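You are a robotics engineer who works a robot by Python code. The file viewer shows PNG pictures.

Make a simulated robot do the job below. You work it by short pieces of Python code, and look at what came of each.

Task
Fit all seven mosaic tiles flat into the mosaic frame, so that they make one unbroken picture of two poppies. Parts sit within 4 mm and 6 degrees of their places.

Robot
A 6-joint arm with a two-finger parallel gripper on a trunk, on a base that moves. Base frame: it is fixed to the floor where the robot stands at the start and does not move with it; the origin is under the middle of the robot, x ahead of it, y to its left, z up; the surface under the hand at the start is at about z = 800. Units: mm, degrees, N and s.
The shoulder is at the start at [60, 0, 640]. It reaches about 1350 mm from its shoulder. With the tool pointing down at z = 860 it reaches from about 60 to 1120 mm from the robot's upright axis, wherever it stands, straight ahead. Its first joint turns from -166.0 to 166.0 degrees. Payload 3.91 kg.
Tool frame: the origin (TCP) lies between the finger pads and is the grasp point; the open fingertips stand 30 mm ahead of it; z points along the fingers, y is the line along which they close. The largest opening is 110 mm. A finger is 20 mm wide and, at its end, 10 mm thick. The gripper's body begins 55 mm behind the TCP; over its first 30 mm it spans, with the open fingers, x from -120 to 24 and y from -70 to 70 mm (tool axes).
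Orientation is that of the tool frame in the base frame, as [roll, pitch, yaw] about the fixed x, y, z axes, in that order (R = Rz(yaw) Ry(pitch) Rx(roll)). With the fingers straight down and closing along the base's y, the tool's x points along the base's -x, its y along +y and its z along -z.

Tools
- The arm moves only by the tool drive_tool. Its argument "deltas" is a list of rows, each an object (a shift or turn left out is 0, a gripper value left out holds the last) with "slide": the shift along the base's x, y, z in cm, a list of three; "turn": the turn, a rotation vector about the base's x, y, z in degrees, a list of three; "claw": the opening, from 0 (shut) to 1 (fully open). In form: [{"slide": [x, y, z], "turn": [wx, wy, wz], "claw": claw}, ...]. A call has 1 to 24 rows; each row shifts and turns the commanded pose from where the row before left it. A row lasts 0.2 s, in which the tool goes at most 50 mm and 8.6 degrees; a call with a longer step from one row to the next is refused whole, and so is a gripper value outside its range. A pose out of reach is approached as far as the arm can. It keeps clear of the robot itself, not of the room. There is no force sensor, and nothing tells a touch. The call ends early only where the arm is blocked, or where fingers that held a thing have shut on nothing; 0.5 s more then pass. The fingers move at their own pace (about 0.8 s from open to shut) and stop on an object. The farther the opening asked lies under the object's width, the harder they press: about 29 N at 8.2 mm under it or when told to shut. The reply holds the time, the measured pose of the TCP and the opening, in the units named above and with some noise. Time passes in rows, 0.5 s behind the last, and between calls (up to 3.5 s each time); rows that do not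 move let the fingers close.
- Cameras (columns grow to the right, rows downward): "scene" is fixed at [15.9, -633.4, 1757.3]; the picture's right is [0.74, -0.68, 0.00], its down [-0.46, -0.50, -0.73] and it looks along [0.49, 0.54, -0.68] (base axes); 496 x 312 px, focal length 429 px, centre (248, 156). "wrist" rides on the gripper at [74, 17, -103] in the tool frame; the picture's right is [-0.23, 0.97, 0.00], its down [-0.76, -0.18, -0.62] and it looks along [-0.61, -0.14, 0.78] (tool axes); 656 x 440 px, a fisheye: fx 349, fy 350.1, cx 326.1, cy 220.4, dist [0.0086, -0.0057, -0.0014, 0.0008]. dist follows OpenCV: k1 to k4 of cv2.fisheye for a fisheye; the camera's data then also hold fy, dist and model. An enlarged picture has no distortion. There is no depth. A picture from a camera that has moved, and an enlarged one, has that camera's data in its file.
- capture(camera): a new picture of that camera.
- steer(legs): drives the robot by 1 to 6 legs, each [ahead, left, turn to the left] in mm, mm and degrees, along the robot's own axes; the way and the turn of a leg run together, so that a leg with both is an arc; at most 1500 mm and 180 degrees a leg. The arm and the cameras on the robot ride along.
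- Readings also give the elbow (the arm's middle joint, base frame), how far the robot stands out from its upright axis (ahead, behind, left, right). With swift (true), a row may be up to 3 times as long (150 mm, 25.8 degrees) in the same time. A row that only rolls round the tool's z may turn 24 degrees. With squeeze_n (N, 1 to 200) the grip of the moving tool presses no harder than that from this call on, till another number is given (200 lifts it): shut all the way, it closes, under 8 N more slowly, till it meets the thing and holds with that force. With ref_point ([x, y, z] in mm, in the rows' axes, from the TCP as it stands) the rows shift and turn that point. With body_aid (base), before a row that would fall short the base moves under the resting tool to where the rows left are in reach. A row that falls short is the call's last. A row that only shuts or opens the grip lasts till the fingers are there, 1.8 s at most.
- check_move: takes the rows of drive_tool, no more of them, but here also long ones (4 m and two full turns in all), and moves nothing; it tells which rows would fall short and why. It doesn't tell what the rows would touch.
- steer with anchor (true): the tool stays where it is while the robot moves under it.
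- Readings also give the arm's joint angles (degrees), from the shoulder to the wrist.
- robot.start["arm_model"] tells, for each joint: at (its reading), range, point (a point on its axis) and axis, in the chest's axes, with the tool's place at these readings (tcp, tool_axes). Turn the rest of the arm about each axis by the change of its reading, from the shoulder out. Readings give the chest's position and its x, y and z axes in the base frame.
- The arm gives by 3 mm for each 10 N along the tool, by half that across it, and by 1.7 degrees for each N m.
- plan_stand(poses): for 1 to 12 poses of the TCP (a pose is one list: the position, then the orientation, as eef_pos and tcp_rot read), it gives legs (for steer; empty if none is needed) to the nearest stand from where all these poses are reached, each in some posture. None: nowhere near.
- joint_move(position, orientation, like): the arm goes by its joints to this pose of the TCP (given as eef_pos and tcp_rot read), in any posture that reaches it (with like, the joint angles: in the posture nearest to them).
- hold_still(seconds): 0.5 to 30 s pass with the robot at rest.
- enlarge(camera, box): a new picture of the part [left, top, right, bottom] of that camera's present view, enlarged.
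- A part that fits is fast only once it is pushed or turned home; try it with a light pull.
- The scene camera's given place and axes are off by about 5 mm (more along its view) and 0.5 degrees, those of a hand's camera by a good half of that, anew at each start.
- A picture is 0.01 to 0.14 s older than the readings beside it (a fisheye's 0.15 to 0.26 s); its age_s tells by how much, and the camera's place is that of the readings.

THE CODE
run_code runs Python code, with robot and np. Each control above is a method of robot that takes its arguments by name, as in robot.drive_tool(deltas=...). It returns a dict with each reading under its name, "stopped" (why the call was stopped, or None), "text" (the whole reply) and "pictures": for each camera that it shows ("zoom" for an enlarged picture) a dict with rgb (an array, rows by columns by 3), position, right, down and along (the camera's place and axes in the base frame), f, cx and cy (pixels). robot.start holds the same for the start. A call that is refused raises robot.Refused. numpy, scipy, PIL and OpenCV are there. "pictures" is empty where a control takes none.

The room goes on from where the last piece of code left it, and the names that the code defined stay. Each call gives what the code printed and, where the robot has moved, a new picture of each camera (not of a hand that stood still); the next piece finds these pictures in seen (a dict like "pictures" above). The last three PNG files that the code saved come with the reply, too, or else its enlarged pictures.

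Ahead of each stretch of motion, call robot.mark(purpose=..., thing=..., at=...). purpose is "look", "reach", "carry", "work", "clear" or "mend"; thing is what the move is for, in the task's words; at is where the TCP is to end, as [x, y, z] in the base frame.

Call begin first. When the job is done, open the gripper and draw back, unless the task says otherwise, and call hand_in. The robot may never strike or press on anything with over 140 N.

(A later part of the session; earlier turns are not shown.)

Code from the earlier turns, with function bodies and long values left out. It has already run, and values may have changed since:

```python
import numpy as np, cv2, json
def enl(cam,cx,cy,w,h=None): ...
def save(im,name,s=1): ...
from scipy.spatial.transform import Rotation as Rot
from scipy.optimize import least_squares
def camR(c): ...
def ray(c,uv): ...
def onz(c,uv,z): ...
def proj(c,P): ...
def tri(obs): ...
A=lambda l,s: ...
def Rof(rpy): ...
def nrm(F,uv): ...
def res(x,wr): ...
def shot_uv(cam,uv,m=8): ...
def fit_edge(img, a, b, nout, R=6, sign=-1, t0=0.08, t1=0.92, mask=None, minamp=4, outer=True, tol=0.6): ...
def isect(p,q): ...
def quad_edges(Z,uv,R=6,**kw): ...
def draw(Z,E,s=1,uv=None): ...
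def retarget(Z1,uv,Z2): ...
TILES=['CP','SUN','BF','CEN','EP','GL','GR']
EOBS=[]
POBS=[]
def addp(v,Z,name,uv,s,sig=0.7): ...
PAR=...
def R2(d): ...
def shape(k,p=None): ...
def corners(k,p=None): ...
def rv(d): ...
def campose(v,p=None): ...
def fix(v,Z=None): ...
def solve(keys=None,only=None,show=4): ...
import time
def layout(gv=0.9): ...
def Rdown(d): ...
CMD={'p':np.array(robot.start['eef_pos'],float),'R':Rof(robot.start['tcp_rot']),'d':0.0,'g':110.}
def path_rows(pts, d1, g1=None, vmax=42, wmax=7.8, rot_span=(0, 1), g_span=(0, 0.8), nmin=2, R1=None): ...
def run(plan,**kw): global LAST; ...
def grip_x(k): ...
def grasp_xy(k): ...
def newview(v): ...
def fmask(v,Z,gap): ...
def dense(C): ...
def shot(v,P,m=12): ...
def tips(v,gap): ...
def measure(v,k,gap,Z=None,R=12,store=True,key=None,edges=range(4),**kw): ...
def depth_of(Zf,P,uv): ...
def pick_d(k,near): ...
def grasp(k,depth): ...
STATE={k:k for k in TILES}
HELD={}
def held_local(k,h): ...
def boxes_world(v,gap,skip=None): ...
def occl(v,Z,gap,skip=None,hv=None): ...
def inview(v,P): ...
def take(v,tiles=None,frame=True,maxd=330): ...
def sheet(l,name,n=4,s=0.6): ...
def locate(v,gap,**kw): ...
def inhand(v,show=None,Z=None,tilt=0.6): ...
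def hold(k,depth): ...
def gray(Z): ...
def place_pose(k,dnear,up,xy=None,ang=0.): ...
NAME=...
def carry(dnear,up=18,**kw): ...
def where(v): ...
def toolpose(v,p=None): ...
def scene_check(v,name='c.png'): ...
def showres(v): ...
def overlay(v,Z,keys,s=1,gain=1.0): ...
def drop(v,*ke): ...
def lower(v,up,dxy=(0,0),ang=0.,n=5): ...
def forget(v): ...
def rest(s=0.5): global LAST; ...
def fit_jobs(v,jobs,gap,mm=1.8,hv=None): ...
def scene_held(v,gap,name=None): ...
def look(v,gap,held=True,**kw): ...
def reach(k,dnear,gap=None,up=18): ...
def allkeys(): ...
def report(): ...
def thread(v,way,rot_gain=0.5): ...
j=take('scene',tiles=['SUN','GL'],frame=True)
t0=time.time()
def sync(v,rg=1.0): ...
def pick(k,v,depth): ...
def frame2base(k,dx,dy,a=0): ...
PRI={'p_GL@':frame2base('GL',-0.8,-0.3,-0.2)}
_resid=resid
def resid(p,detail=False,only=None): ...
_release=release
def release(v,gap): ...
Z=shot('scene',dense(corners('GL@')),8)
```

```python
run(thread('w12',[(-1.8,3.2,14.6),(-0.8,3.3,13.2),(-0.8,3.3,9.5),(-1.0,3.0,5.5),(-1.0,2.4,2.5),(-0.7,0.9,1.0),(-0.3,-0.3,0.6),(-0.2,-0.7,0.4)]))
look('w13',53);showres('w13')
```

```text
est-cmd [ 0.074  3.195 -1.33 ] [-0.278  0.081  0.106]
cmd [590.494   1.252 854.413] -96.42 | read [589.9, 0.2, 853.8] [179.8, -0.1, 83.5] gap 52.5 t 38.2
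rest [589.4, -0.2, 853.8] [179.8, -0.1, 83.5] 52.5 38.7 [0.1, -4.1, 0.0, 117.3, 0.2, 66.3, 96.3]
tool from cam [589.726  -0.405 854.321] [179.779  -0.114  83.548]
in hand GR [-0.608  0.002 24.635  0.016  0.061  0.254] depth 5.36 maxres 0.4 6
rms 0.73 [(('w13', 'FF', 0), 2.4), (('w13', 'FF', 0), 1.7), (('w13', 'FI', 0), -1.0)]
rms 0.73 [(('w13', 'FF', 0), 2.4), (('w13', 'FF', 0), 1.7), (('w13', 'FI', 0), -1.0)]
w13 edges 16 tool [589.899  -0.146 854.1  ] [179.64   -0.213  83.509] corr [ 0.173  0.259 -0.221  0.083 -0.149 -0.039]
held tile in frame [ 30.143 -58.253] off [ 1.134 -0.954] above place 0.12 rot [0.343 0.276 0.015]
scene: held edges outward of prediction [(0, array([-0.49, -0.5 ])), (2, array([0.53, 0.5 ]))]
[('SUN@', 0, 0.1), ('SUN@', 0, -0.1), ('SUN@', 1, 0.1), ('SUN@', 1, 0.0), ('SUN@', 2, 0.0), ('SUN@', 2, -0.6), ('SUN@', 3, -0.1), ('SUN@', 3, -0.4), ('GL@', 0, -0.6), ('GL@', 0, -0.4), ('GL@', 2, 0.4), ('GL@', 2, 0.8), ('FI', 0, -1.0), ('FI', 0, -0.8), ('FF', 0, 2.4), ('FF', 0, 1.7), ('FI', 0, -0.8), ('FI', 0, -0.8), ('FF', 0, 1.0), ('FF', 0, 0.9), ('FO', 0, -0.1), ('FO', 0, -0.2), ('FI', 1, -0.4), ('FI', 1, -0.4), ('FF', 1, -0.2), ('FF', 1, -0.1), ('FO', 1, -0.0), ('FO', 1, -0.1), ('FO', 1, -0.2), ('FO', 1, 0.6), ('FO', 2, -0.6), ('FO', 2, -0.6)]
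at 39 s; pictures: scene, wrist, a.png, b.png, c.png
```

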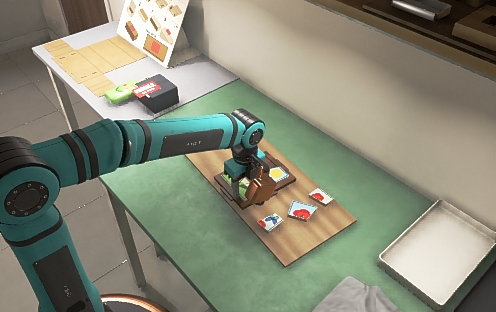

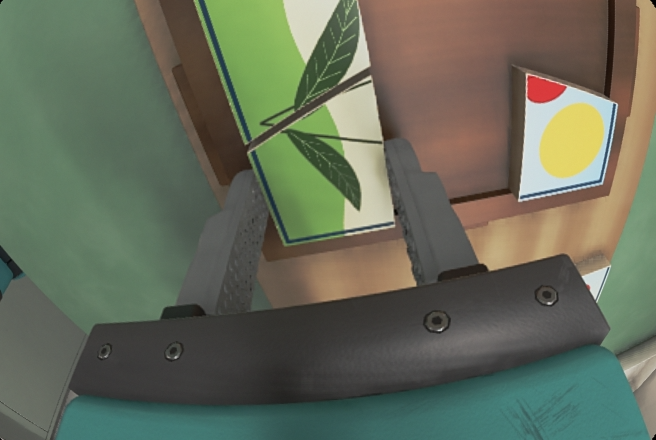

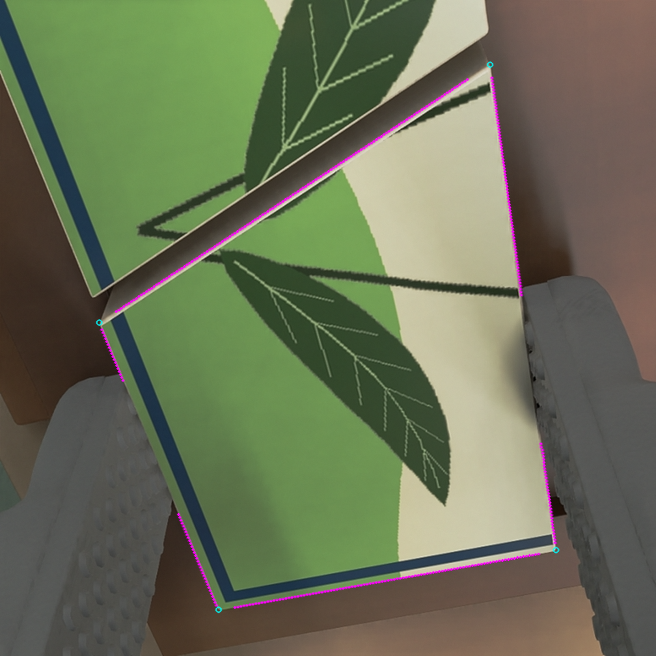

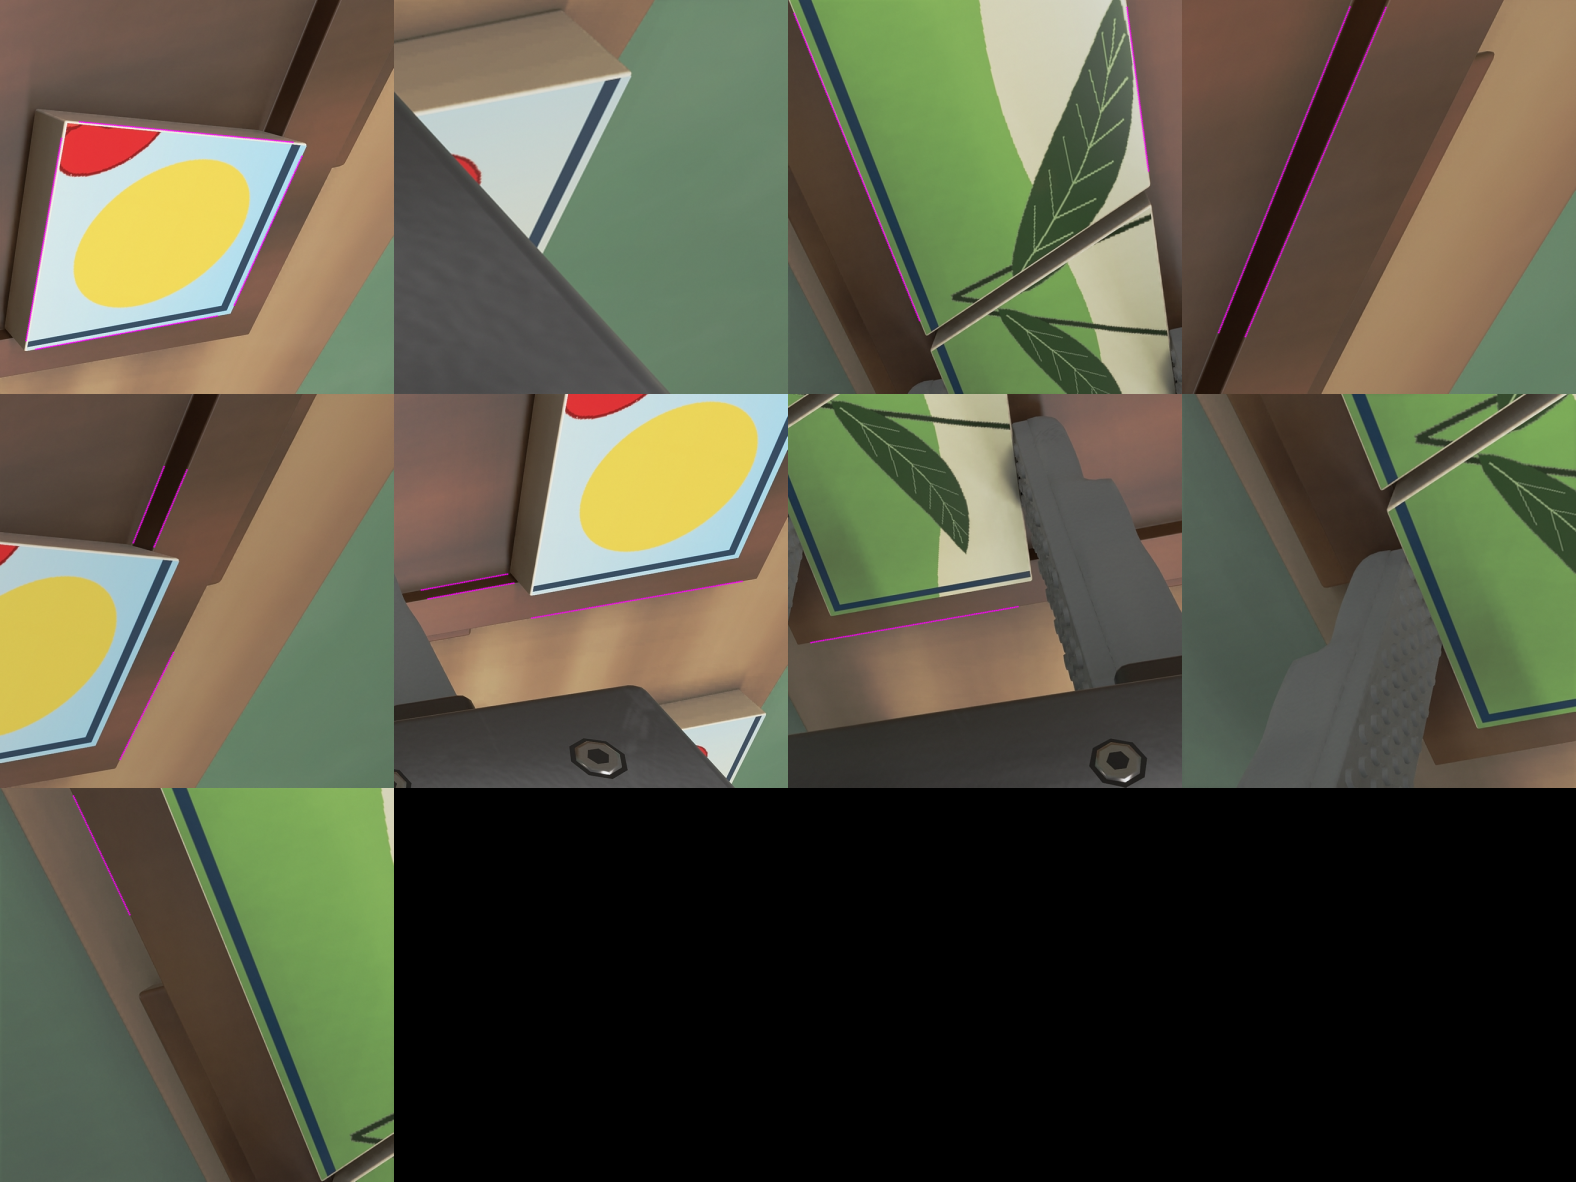

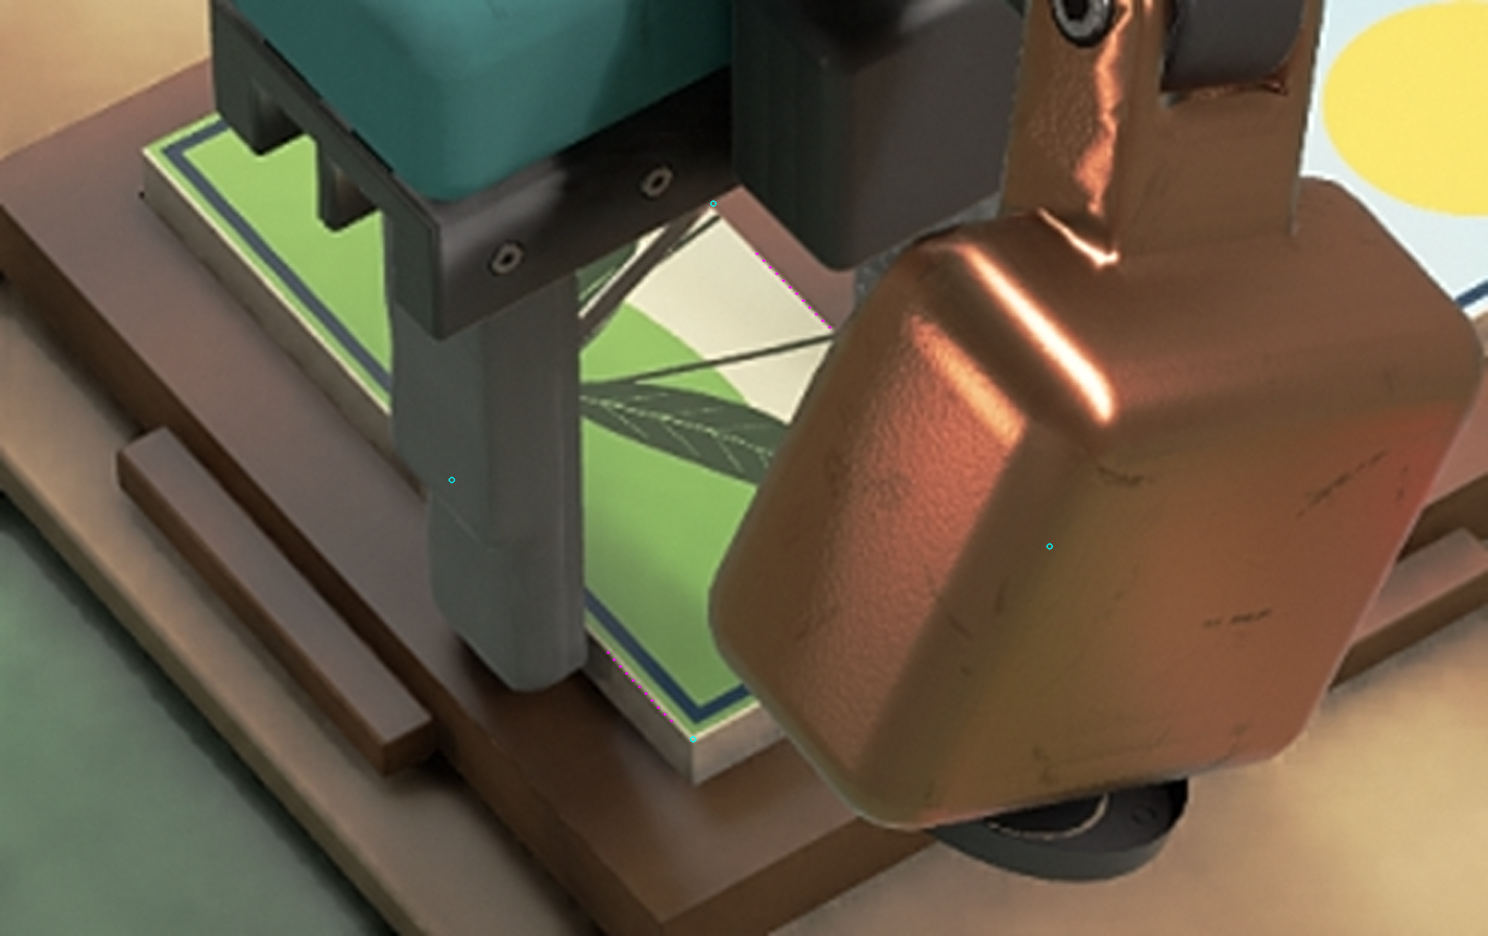

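```python
release('w13',68)
reach('CP',-62)
look('w14',68,False,tiles=['CP','EP','BF'],frame=False);showres('w14')
```

```text
est-cmd [-0.595 -1.397 -0.314] [ 0.311 -0.422 -0.072]
cmd [589.899  -0.146 854.1  ] -96.49 | read [588.8, 0.6, 854.1] [-180.0, 0.3, 83.5] gap 68.3 t 39.3
9 every row is in reach
cmd [ 658.529 -160.089  869.366] -61.96 | read [656.6, -159.5, 871.3] [-179.8, 0.3, 118.1] gap 68.3 t 41.8
rest [656.8, -159.5, 871.1] [-179.7, 0.0, 118.0] 68.3 42.3 [14.9, 3.9, 0.0, 106.7, -0.3, 69.2, 47.2]
tool from cam [ 657.5   -159.679  871.381] [-179.715    0.1    118.057]
rms 0.37 [(('w14', 'CP', 2), -0.7), (('w14', 'BF', 2), -0.7), (('w14', 'EP', 3), 0.7)]
rms 0.36 [(('w14', 'CP', 2), -0.7), (('w14', 'BF', 2), -0.7), (('w14', 'EP', 3), 0.7)]
w14 edges 11 tool [ 657.924 -160.099  870.669] [-179.761    0.19   118.088] corr [ 0.424 -0.42  -0.712 -0.058 -0.083  0.03 ]
[('CP', 0, 0.3), ('CP', 0, -0.1), ('CP', 1, -0.1), ('CP', 1, 0.2), ('CP', 2, -0.7), ('CP', 2, -0.4), ('CP', 3, -0.1), ('CP', 3, -0.1), ('EP', 0, -0.0), ('EP', 0, -0.0), ('EP', 1, 0.3), ('EP', 1, 0.3), ('EP', 3, 0.5), ('EP', 3, 0.7), ('BF', 0, 0.0), ('BF', 0, -0.5), ('BF', 1, -0.0), ('BF', 1, 0.4), ('BF', 2, -0.7), ('BF', 2, -0.3), ('BF', 3, 0.3), ('BF', 3, 0.2)]
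at 42 s; pictures: scene, wrist, b.png
```

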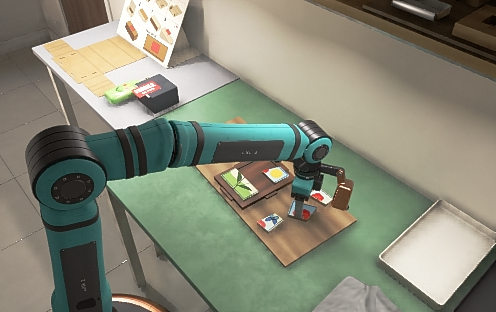

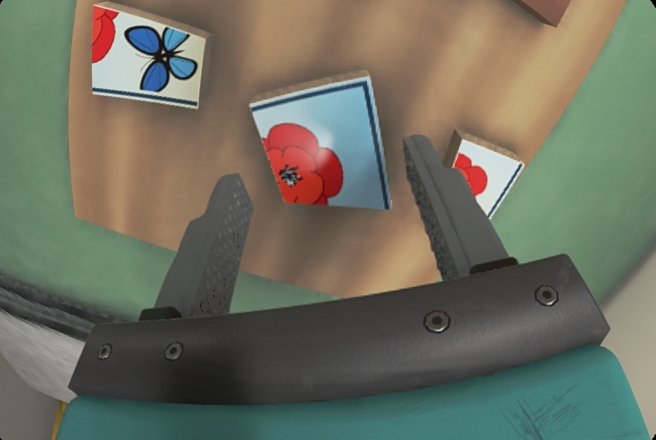

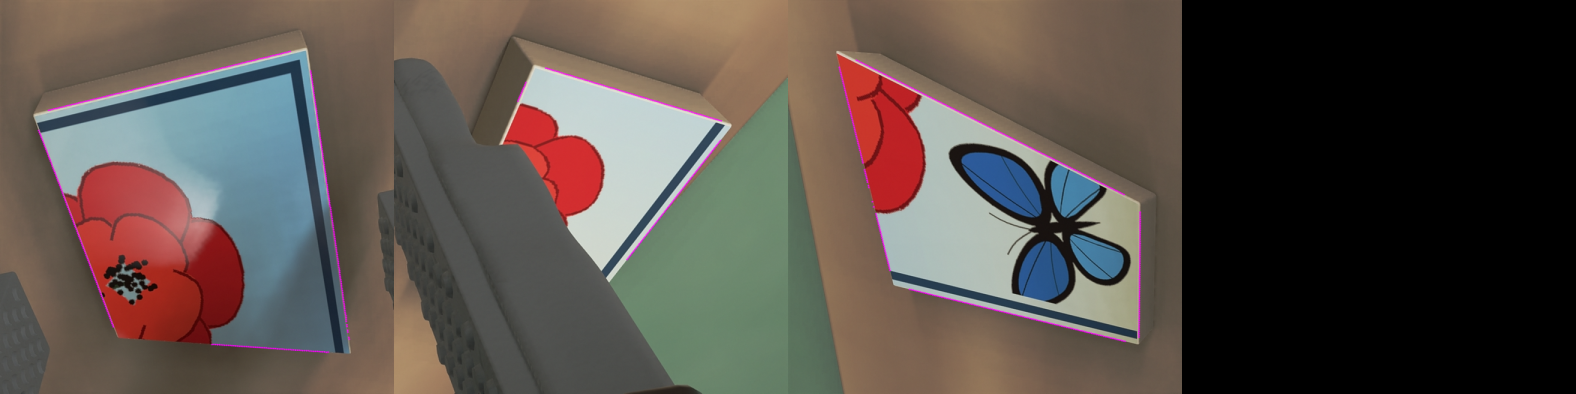

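```python
import copy
def survey(name='c.png',skip=()):
    global EOBS,POBS,PRI
    keep=(EOBS,POBS,PRI,copy.deepcopy(PAR));EOBS=[];POBS=[]
    try:
        ks=[k for k in TILES if STATE[k] and '@' in STATE[k]]
        jobs=take('scene',tiles=ks);jobs=[(Z,[e for e in es if e[0] not in('FI','FF') and (e[0],e[1]) not in skip]) for Z,es in jobs];jobs=[j for j in jobs if j[1]]
        f0=PAR['frame'].copy();keys=['p_'+k+'@' for k in ks];x0=np.concatenate([f0[:3]]+[PAR[k] for k in keys])
        for mm in(1.0,0.6):
            out=fit_jobs('scene',jobs,60,mm)
            def un(x):
                q=dict(PAR);q['frame']=np.r_[x[:3],f0[3:]]
                for i,k in enumerate(keys): q[k]=x[3+3*i:6+3*i]
                return q
            s=least_squares(lambda d:np.r_[resid(un(x0+d-1),True,lambda v,k:True)[0],(d-1)/2],np.ones(len(x0)),loss='cauchy',f_scale=1.5,diff_step=1e-4)
            PAR.update(un(x0+s.x-1))
        r,lab=resid(PAR,True,lambda v,k:True);print('survey: frame moved',PAR['frame'][:3]-f0[:3],'big res',[(l[1],l[2],round(float(x),1)) for l,x in zip(lab,r) if abs(x)>2])
        report();sheet(out,name,4,0.8)
        f=PAR['frame'];L=layout();return {k:np.r_[R2(-f[2])@(PAR['p_'+k+'@'][:2]-f[:2])-L[k],(PAR['p_'+k+'@'][2]-f[2]+180)%360-180] for k in ks}
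    finally:
        EOBS,POBS,PRI=keep[:3];PAR.clear();PAR.update(keep[3])
SV=survey()
```

```text
survey: frame moved [-0.766 -0.305  0.087] big res []
SUN off [ 0.266 -0.482] ang 0.26
GL off [-0.87  -0.508] ang -0.14
GR off [ 1.073 -0.824] ang -0.02
frame [650.627  22.095 -96.673 121.168 169.259 151.903 199.895 821.586   4.852] zp [829.343] zt [821.366] ws [ 0.46   1.126  6.545 -0.271 -0.066  0.056]
at 42 s; pictures: c.png
```

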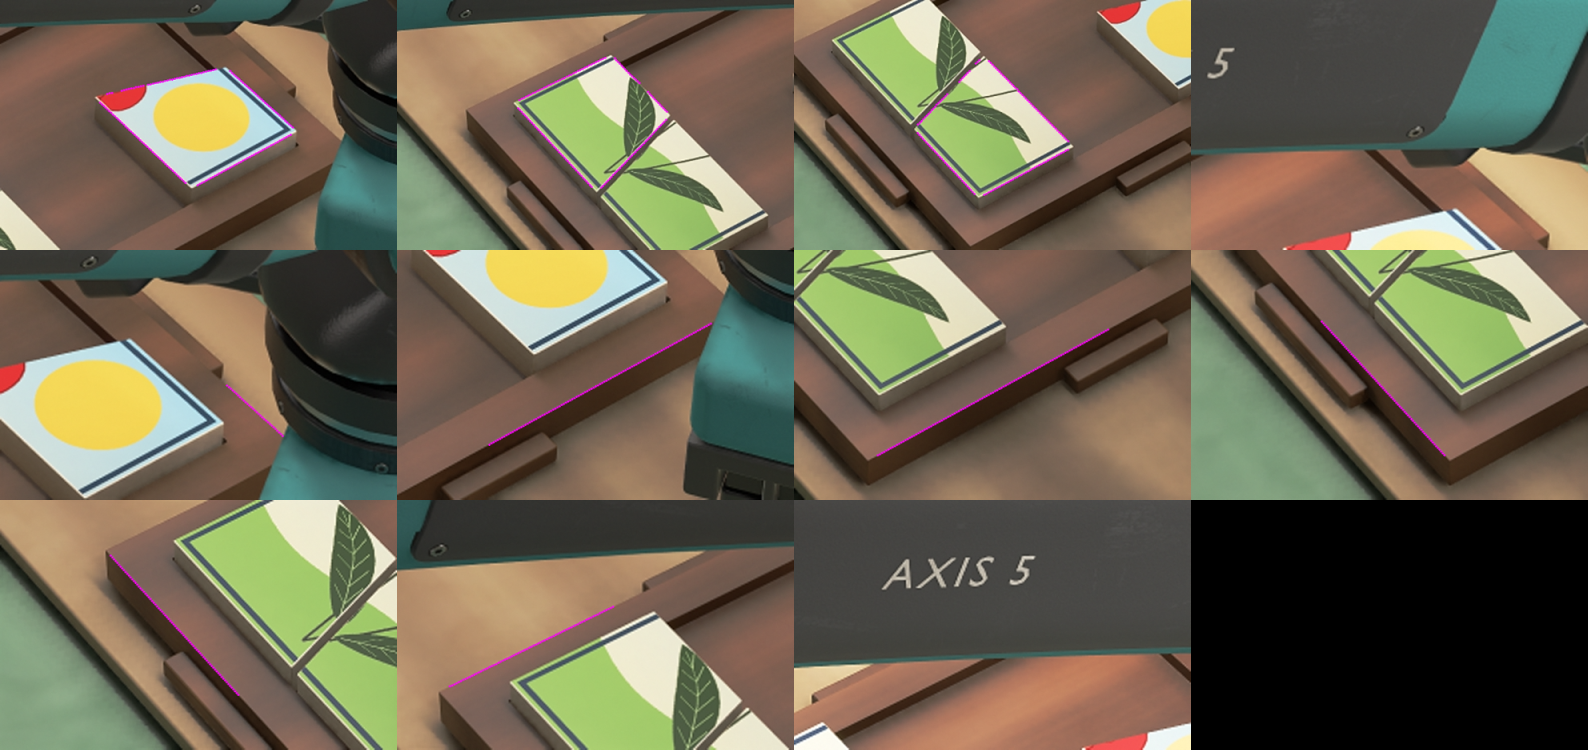

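```python
OLD=(list(EOBS),list(POBS),copy.deepcopy(PAR))
def adopt(SV,df):
    PAR['frame']=PAR['frame'].copy();PAR['frame'][:3]+=df
    for k,o in SV.items(): PAR['p_'+k+'@']=frame2base(k,*o);PRI['p_'+k+'@']=PAR['p_'+k+'@'].copy()
SV['SUN']=np.array([0.37,-0.43,0.27]);SV['GL']=np.array([-0.8,-0.54,-0.13])
adopt(SV,[-0.766,-0.305,0.087]);EOBS[:]=[o for o in EOBS if o[0]=='w14'];POBS[:]=[]
def placed(): return [k for k in TILES if STATE[k] and '@' in STATE[k]]
pick('CP','w14',5.0)
carry(-97,17,xy=layout()['CP']+[-1.0,-0.8])
look('w15',54,tiles=placed());showres('w15')
```

```text
est-cmd [-0.605 -0.01   1.303] [-0.28   0.121  0.047]
cmd [ 658.529 -160.089  846.366] -61.96 | read [660.3, -158.9, 847.3] [-179.6, 0.0, 118.0] gap 53.3 t 44.6
tool from cam [ 660.158 -159.124  847.361] [-179.639    0.05   118.041]
in hand CP [ 0.77  -0.031 25.223 -0.209  0.052  0.046] depth 4.78 maxres 0.7 6
10 every row is in reach
cmd [709.472  43.122 871.566] -96.63 | read [709.9, 44.4, 870.7] [-179.8, 0.0, 83.3] gap 53.3 t 47.2
rest [709.9, 44.5, 870.6] [-179.7, 0.1, 83.3] 53.3 47.7 [-3.9, 7.0, 0.0, 103.1, 0.0, 69.9, 100.5]
tool from cam [710.331  43.797 870.033] [-179.72     0.103   83.346]
in hand CP [ 0.837 -0.009 25.11  -0.273  0.041  0.066] depth 4.89 maxres 0.5 6
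rms 0.55 [(('w15', 'FF', 1), -1.3), (('w15', 'GL@', 3), -1.0), (('w15', 'FF', 1), -1.0)]
rms 0.54 [(('w15', 'FF', 1), -1.3), (('w15', 'GL@', 3), -1.0), (('w15', 'FF', 1), -0.9)]
w15 edges 19 tool [710.003  43.496 869.754] [-179.768    0.017   83.425] corr [-0.328 -0.3   -0.279  0.08  -0.057  0.079]
held tile in frame [-28.986  56.374] off [-1.493 -0.397] above place 15.3 rot [0.041 0.023 0.032]
scene: held edges outward of prediction [(0, array([-0.14, -0.02])), (1, array([0.25, 0.19])), (3, array([-0.14, -0.16]))]
[('SUN@', 0, 0.3), ('SUN@', 0, -0.0), ('SUN@', 2, 0.7), ('SUN@', 2, 0.5), ('GL@', 0, -0.3), ('GL@', 0, -0.5), ('GL@', 1, 0.9), ('GL@', 1, 0.6), ('GL@', 2, -0.2), ('GL@', 2, -0.5), ('GL@', 3, -1.0), ('GL@', 3, -0.8), ('GR@', 0, -0.4), ('GR@', 0, -0.4), ('GR@', 2, -0.2), ('GR@', 2, -0.5), ('GR@', 3, 0.1), ('GR@', 3, 0.3), ('FO', 0, 0.4), ('FO', 0, 0.1), ('FI', 0, -0.1), ('FI', 0, 0.4), ('FI', 1, -0.6), ('FI', 1, -0.0), ('FF', 1, -0.9), ('FF', 1, -1.3), ('FI', 1, 0.7), ('FI', 1, 0.7), ('FF', 1, -0.5), ('FF', 1, -0.3), ('FO', 2, 0.5), ('FO', 2, 0.4), ('FO', 2, -0.1), ('FO', 2, -0.5), ('FO', 3, 0.8), ('FO', 3, 0.1), ('FO', 3, -0.1), ('FO', 3, 0.5)]
at 48 s; pictures: scene, wrist, a.png, b.png, c.png
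```

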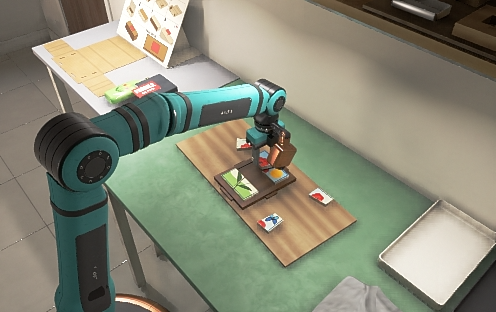

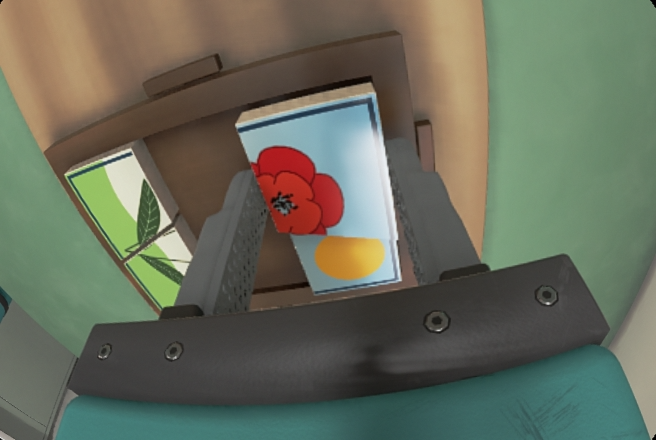

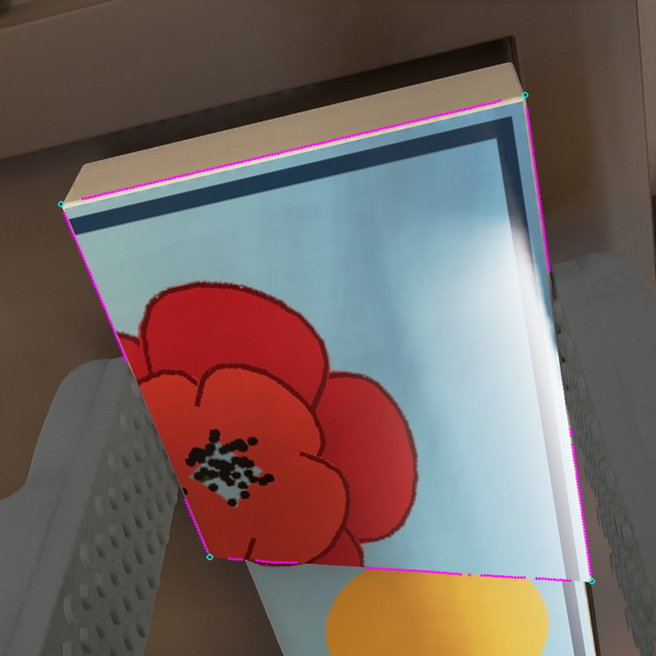

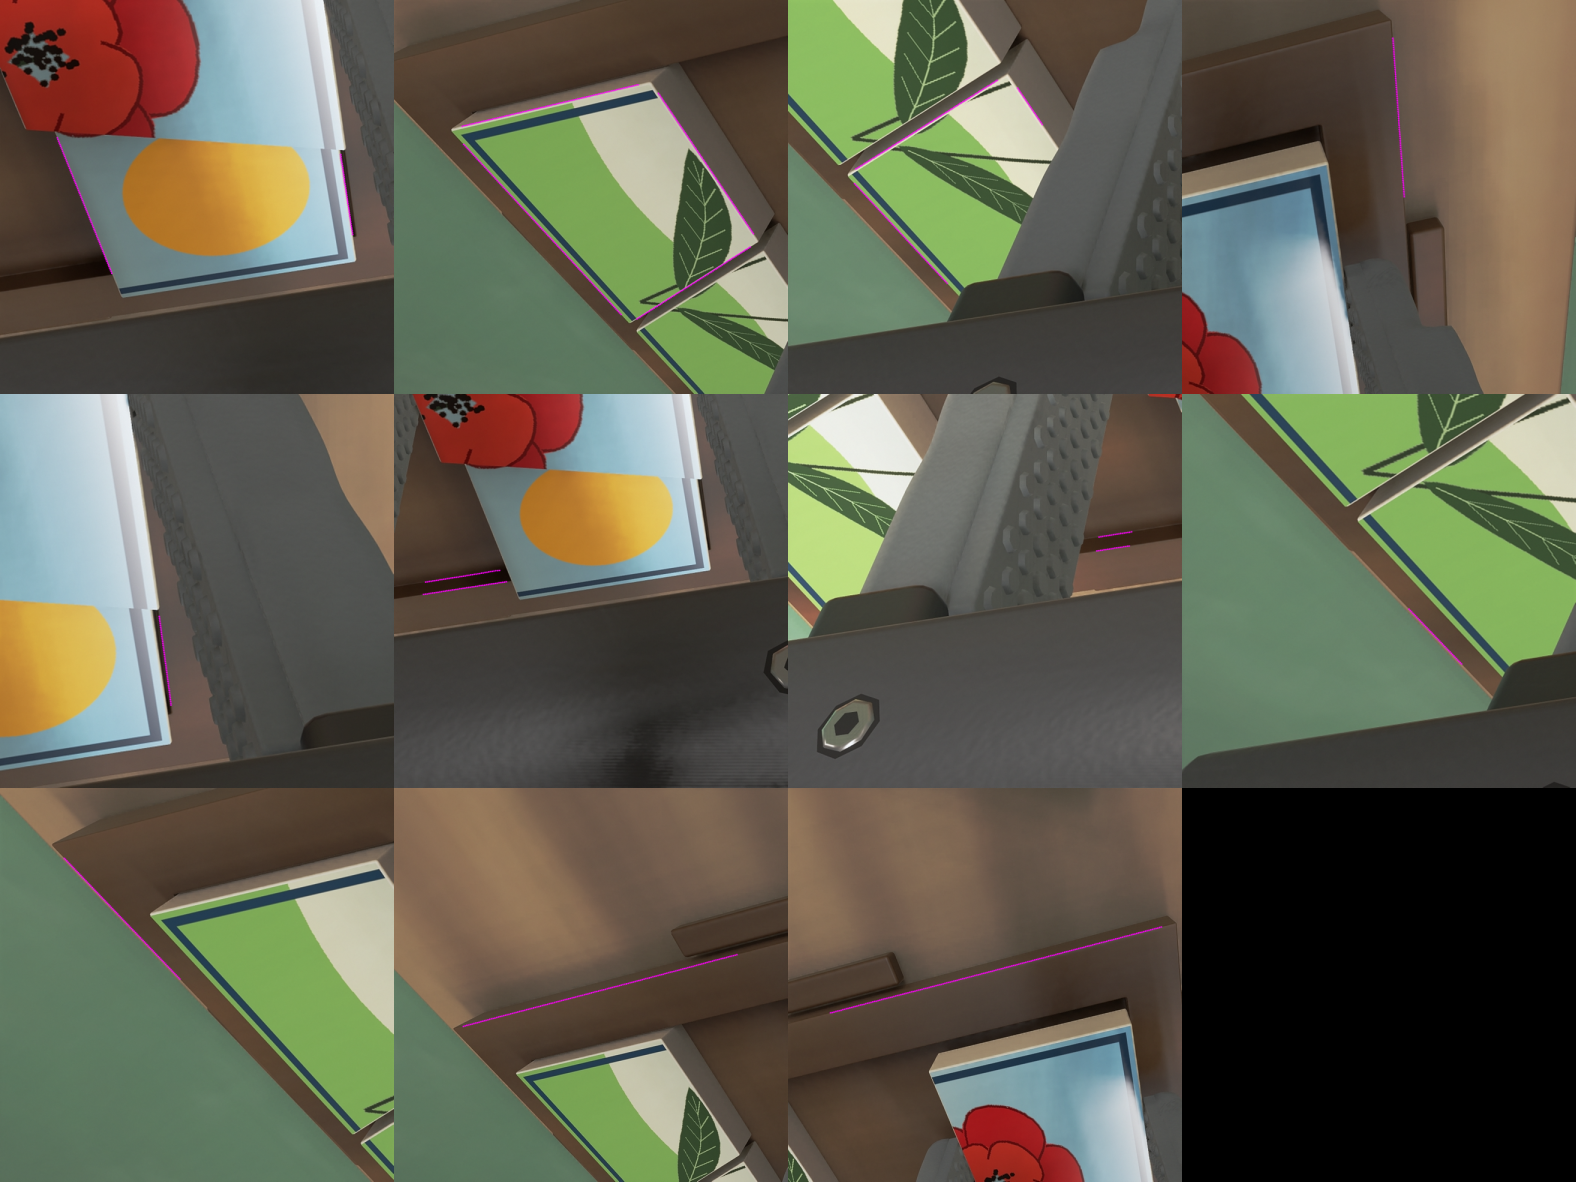

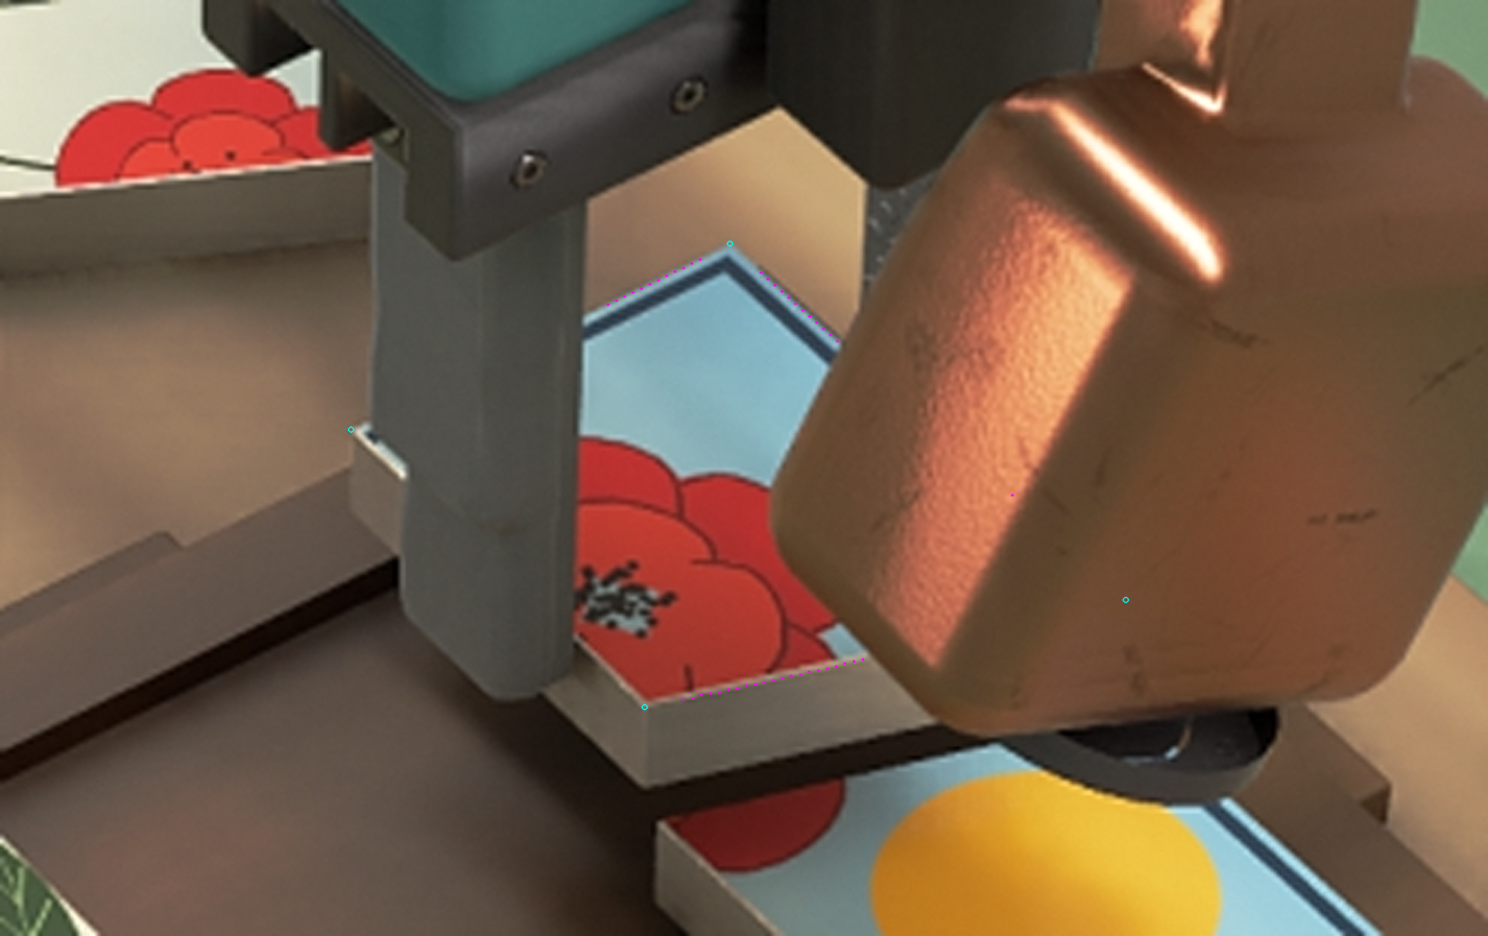

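```python
run(thread('w15',[(-1.3,-0.7,12.5),(-0.6,-1.0,9.5),(0.6,-1.0,7.6),(0.6,-1.0,6.0),(0.6,-0.9,3.2),(0.5,-0.2,1.3),(0.3,0.55,0.4)]))
look('w16',54,tiles=placed());showres('w16')
```

```text
est-cmd [ 0.53   0.374 -1.812] [0.009 0.233 0.053]
cmd [710.633  41.61  854.853] -96.59 | read [709.2, 41.4, 856.0] [-179.7, 0.0, 83.3] gap 53.3 t 49.4
rest [709.2, 41.3, 856.1] [-179.8, 0.1, 83.3] 53.3 49.9 [-3.6, 7.4, 0.0, 104.1, 0.0, 68.5, 100.3]
tool from cam [709.954  40.982 855.937] [-179.732    0.113   83.369]
in hand CP [ 0.777 -0.001 25.044 -0.145 -0.259  0.067] depth 4.96 maxres 0.6 6
rms 9.54 [(('w16', 'GL@', 2), 27.7), (('w16', 'GR@', 2), 27.6), (('w16', 'GR@', 2), 25.7)]
rms 0.53 [(('w16', 'FO', 3), 1.3), (('w16', 'GL@', 1), 0.9), (('w16', 'GL@', 3), -0.9)]
w16 edges 15 tool [710.271  40.896 855.753] [-179.786    0.059   83.439] corr [ 0.317 -0.086 -0.184  0.048 -0.06   0.071]
held tile in frame [-26.356  56.958] off [1.138 0.187] above place 1.37 rot [-0.069 -0.318  0.046]
scene: held edges outward of prediction [(0, array([ 0.06, -0.16])), (1, array([0.46, 0.27])), (3, array([0.06, 0.06]))]
[('SUN@', 0, -0.2), ('SUN@', 0, -0.6), ('SUN@', 2, 0.5), ('SUN@', 2, -0.1), ('GL@', 0, -0.2), ('GL@', 0, -0.0), ('GL@', 1, 0.9), ('GL@', 1, 0.6), ('GL@', 2, -0.7), ('GL@', 2, -0.8), ('GL@', 3, -0.9), ('GL@', 3, -0.6), ('GR@', 0, -0.1), ('GR@', 0, -0.1), ('GR@', 2, -0.6), ('GR@', 2, -0.7), ('GR@', 3, -0.0), ('GR@', 3, 0.0), ('FO', 0, 0.5), ('FO', 0, 0.1), ('FI', 0, -0.2), ('FI', 0, -0.1), ('FO', 2, 0.4), ('FO', 2, 0.4), ('FO', 2, 0.3), ('FO', 2, 0.3), ('FO', 3, 1.3), ('FO', 3, 0.5), ('FO', 3, 0.2), ('FO', 3, 0.8)]
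at 50 s; pictures: scene, wrist, a.png, b.png, c.png
```

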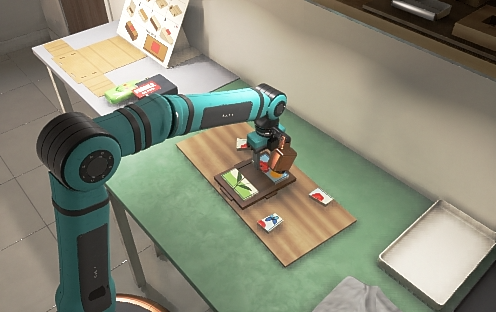

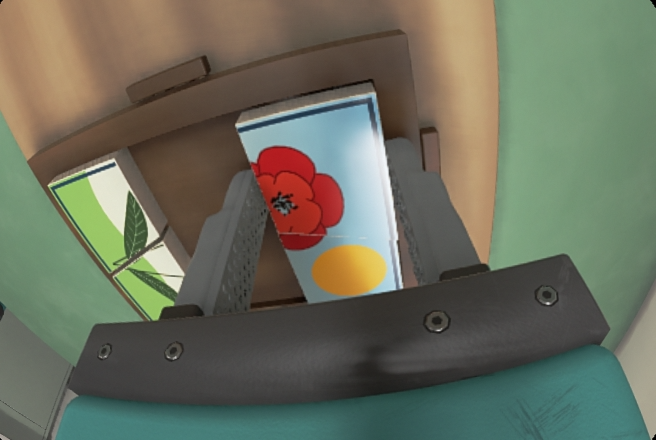

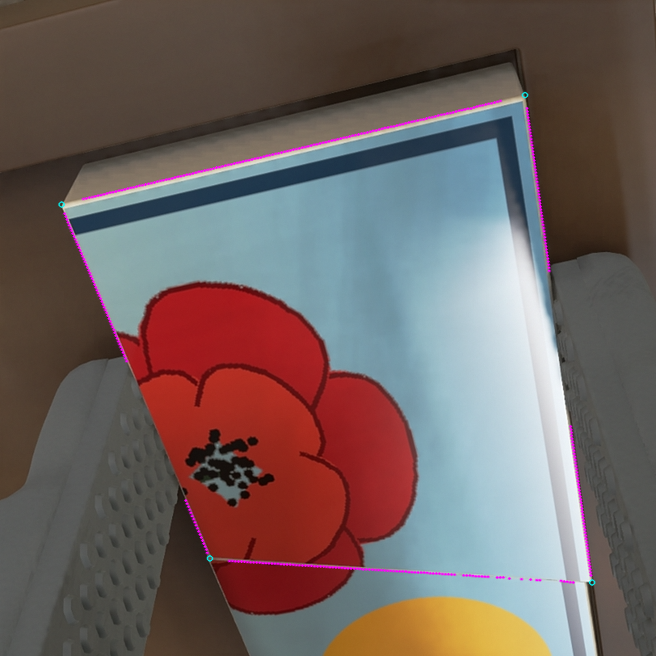

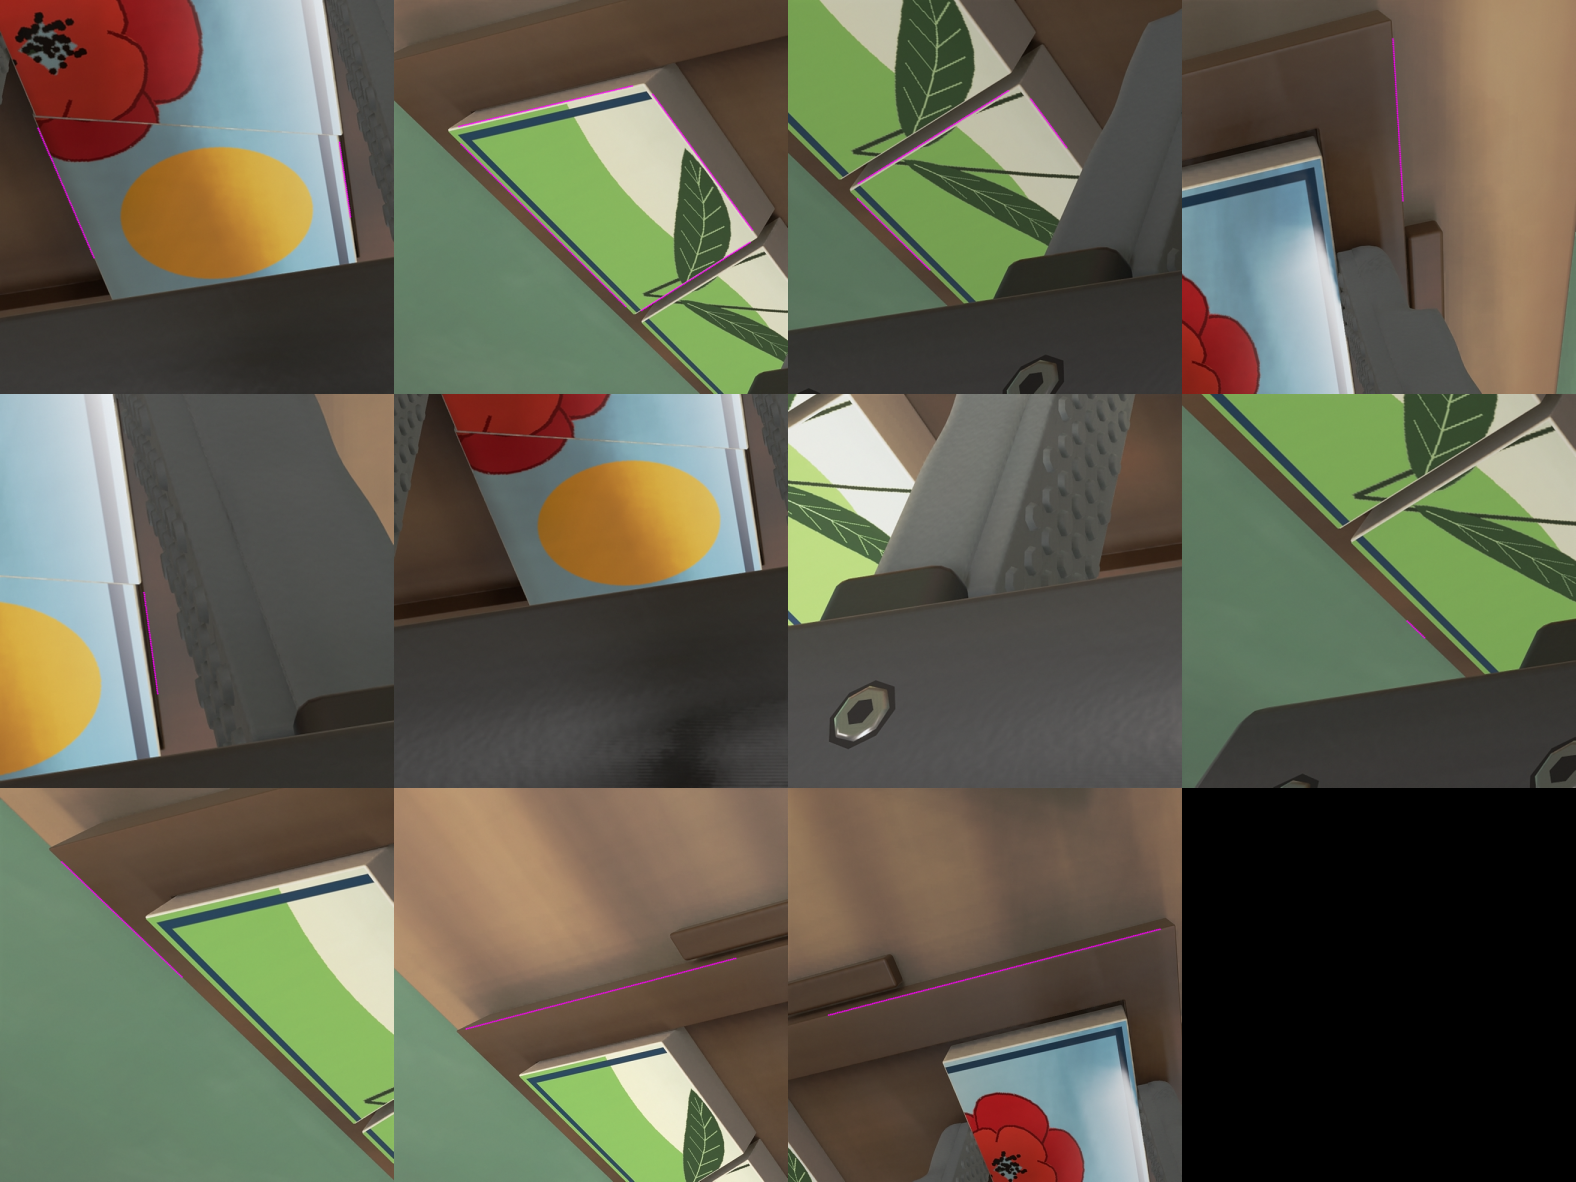

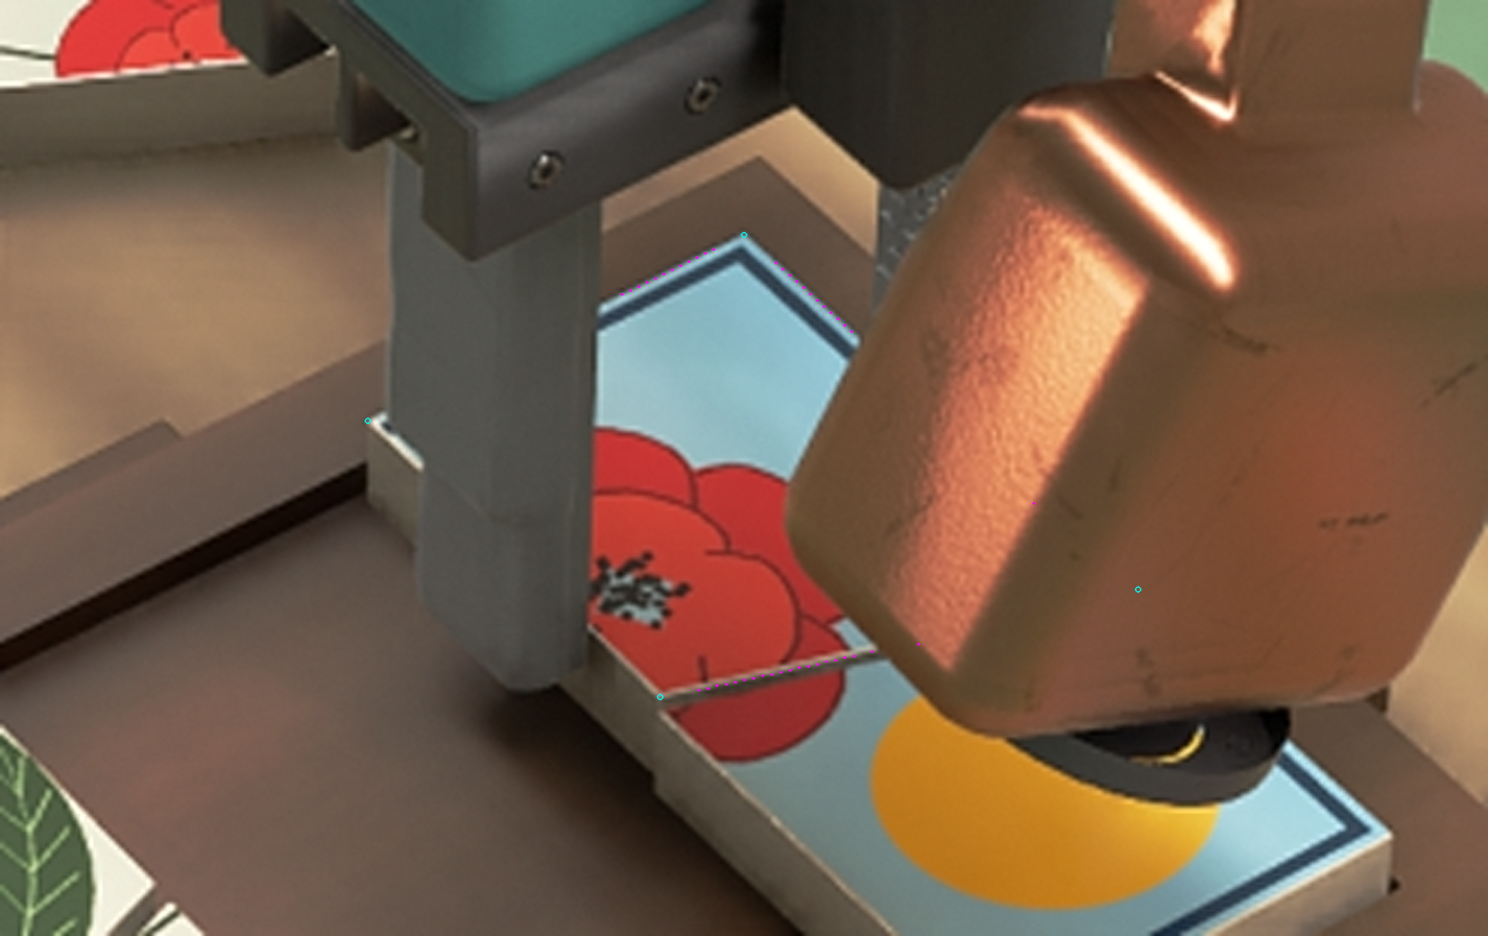

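```python
def setdown(v,way,gap):
    k=HELD['k'];rows,end=thread(v,way,0.0);run((rows,end))
    robot.mark(purpose='clear',thing=NAME[k],at=[float(x) for x in CMD['p']])
    run(([{'claw':gap/110}],dict(CMD,g=gap)))
    PAR['p_'+k+'@']=frame2base(k,*way[-1][:2]);PRI['p_'+k+'@']=PAR['p_'+k+'@'].copy();STATE[k]=k+'@';HELD.clear()
setdown('w16',[(0.8,0.45,0.3)],72)
reach('EP',-2)
look('w17',72,False,tiles=['EP','BF'],frame=False);showres('w17')
SV=survey()
```

```text
est-cmd [-0.362 -0.714  0.9  ] [-0.039  0.103  0.03 ]
cmd [710.475  41.186 854.687] -96.56 | read [710.0, 41.4, 854.4] [-179.7, 0.1, 83.3] gap 53.3 t 50.5
cmd [710.475  41.186 854.687] -96.56 | read [710.2, 41.5, 854.0] [-179.7, 0.1, 83.3] gap 72.3 t 51.0
19 every row is in reach
cmd [ 741.735 -163.851  869.366] -1.73 | read [743.1, -162.3, 870.0] [179.7, -0.2, 178.1] gap 72.3 t 55.1
rest [743.0, -162.3, 869.8] [179.7, -0.2, 178.1] 72.3 55.6 [13.5, 11.6, 0.0, 97.2, 0.1, 71.1, -11.5]
tool from cam [ 742.744 -161.679  868.928] [179.759  -0.176 178.044]
rms 0.33 [(('w17', 'EP', 0), -0.5), (('w17', 'EP', 1), 0.5), (('w17', 'EP', 3), 0.5)]
rms 0.34 [(('w17', 'EP', 1), 0.5), (('w17', 'EP', 0), -0.5), (('w17', 'EP', 3), 0.5)]
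w17 edges 4 tool [ 742.652 -162.962  869.361] [179.822  -0.143 178.045] corr [-0.093 -1.283  0.432 -0.064 -0.031  0.001]
[('EP', 0, 0.1), ('EP', 0, -0.5), ('EP', 1, 0.3), ('EP', 1, 0.5), ('EP', 2, 0.1), ('EP', 2, -0.2), ('EP', 3, 0.2), ('EP', 3, 0.5)]
survey: frame moved [ 0.03  -0.024 -0.002] big res []
CP off [0.244 0.196] ang 0.1
SUN off [ 0.242 -0.523] ang 0.28
GL off [-0.883 -0.535] ang -0.13
GR off [ 1.086 -0.856] ang -0.01
frame [650.657  22.071 -96.676 121.168 169.259 151.903 199.895 821.586   4.852] zp [829.343] zt [821.366] ws [ 0.46   1.126  6.545 -0.271 -0.066  0.056]
at 56 s; pictures: scene, wrist, b.png, c.png
```

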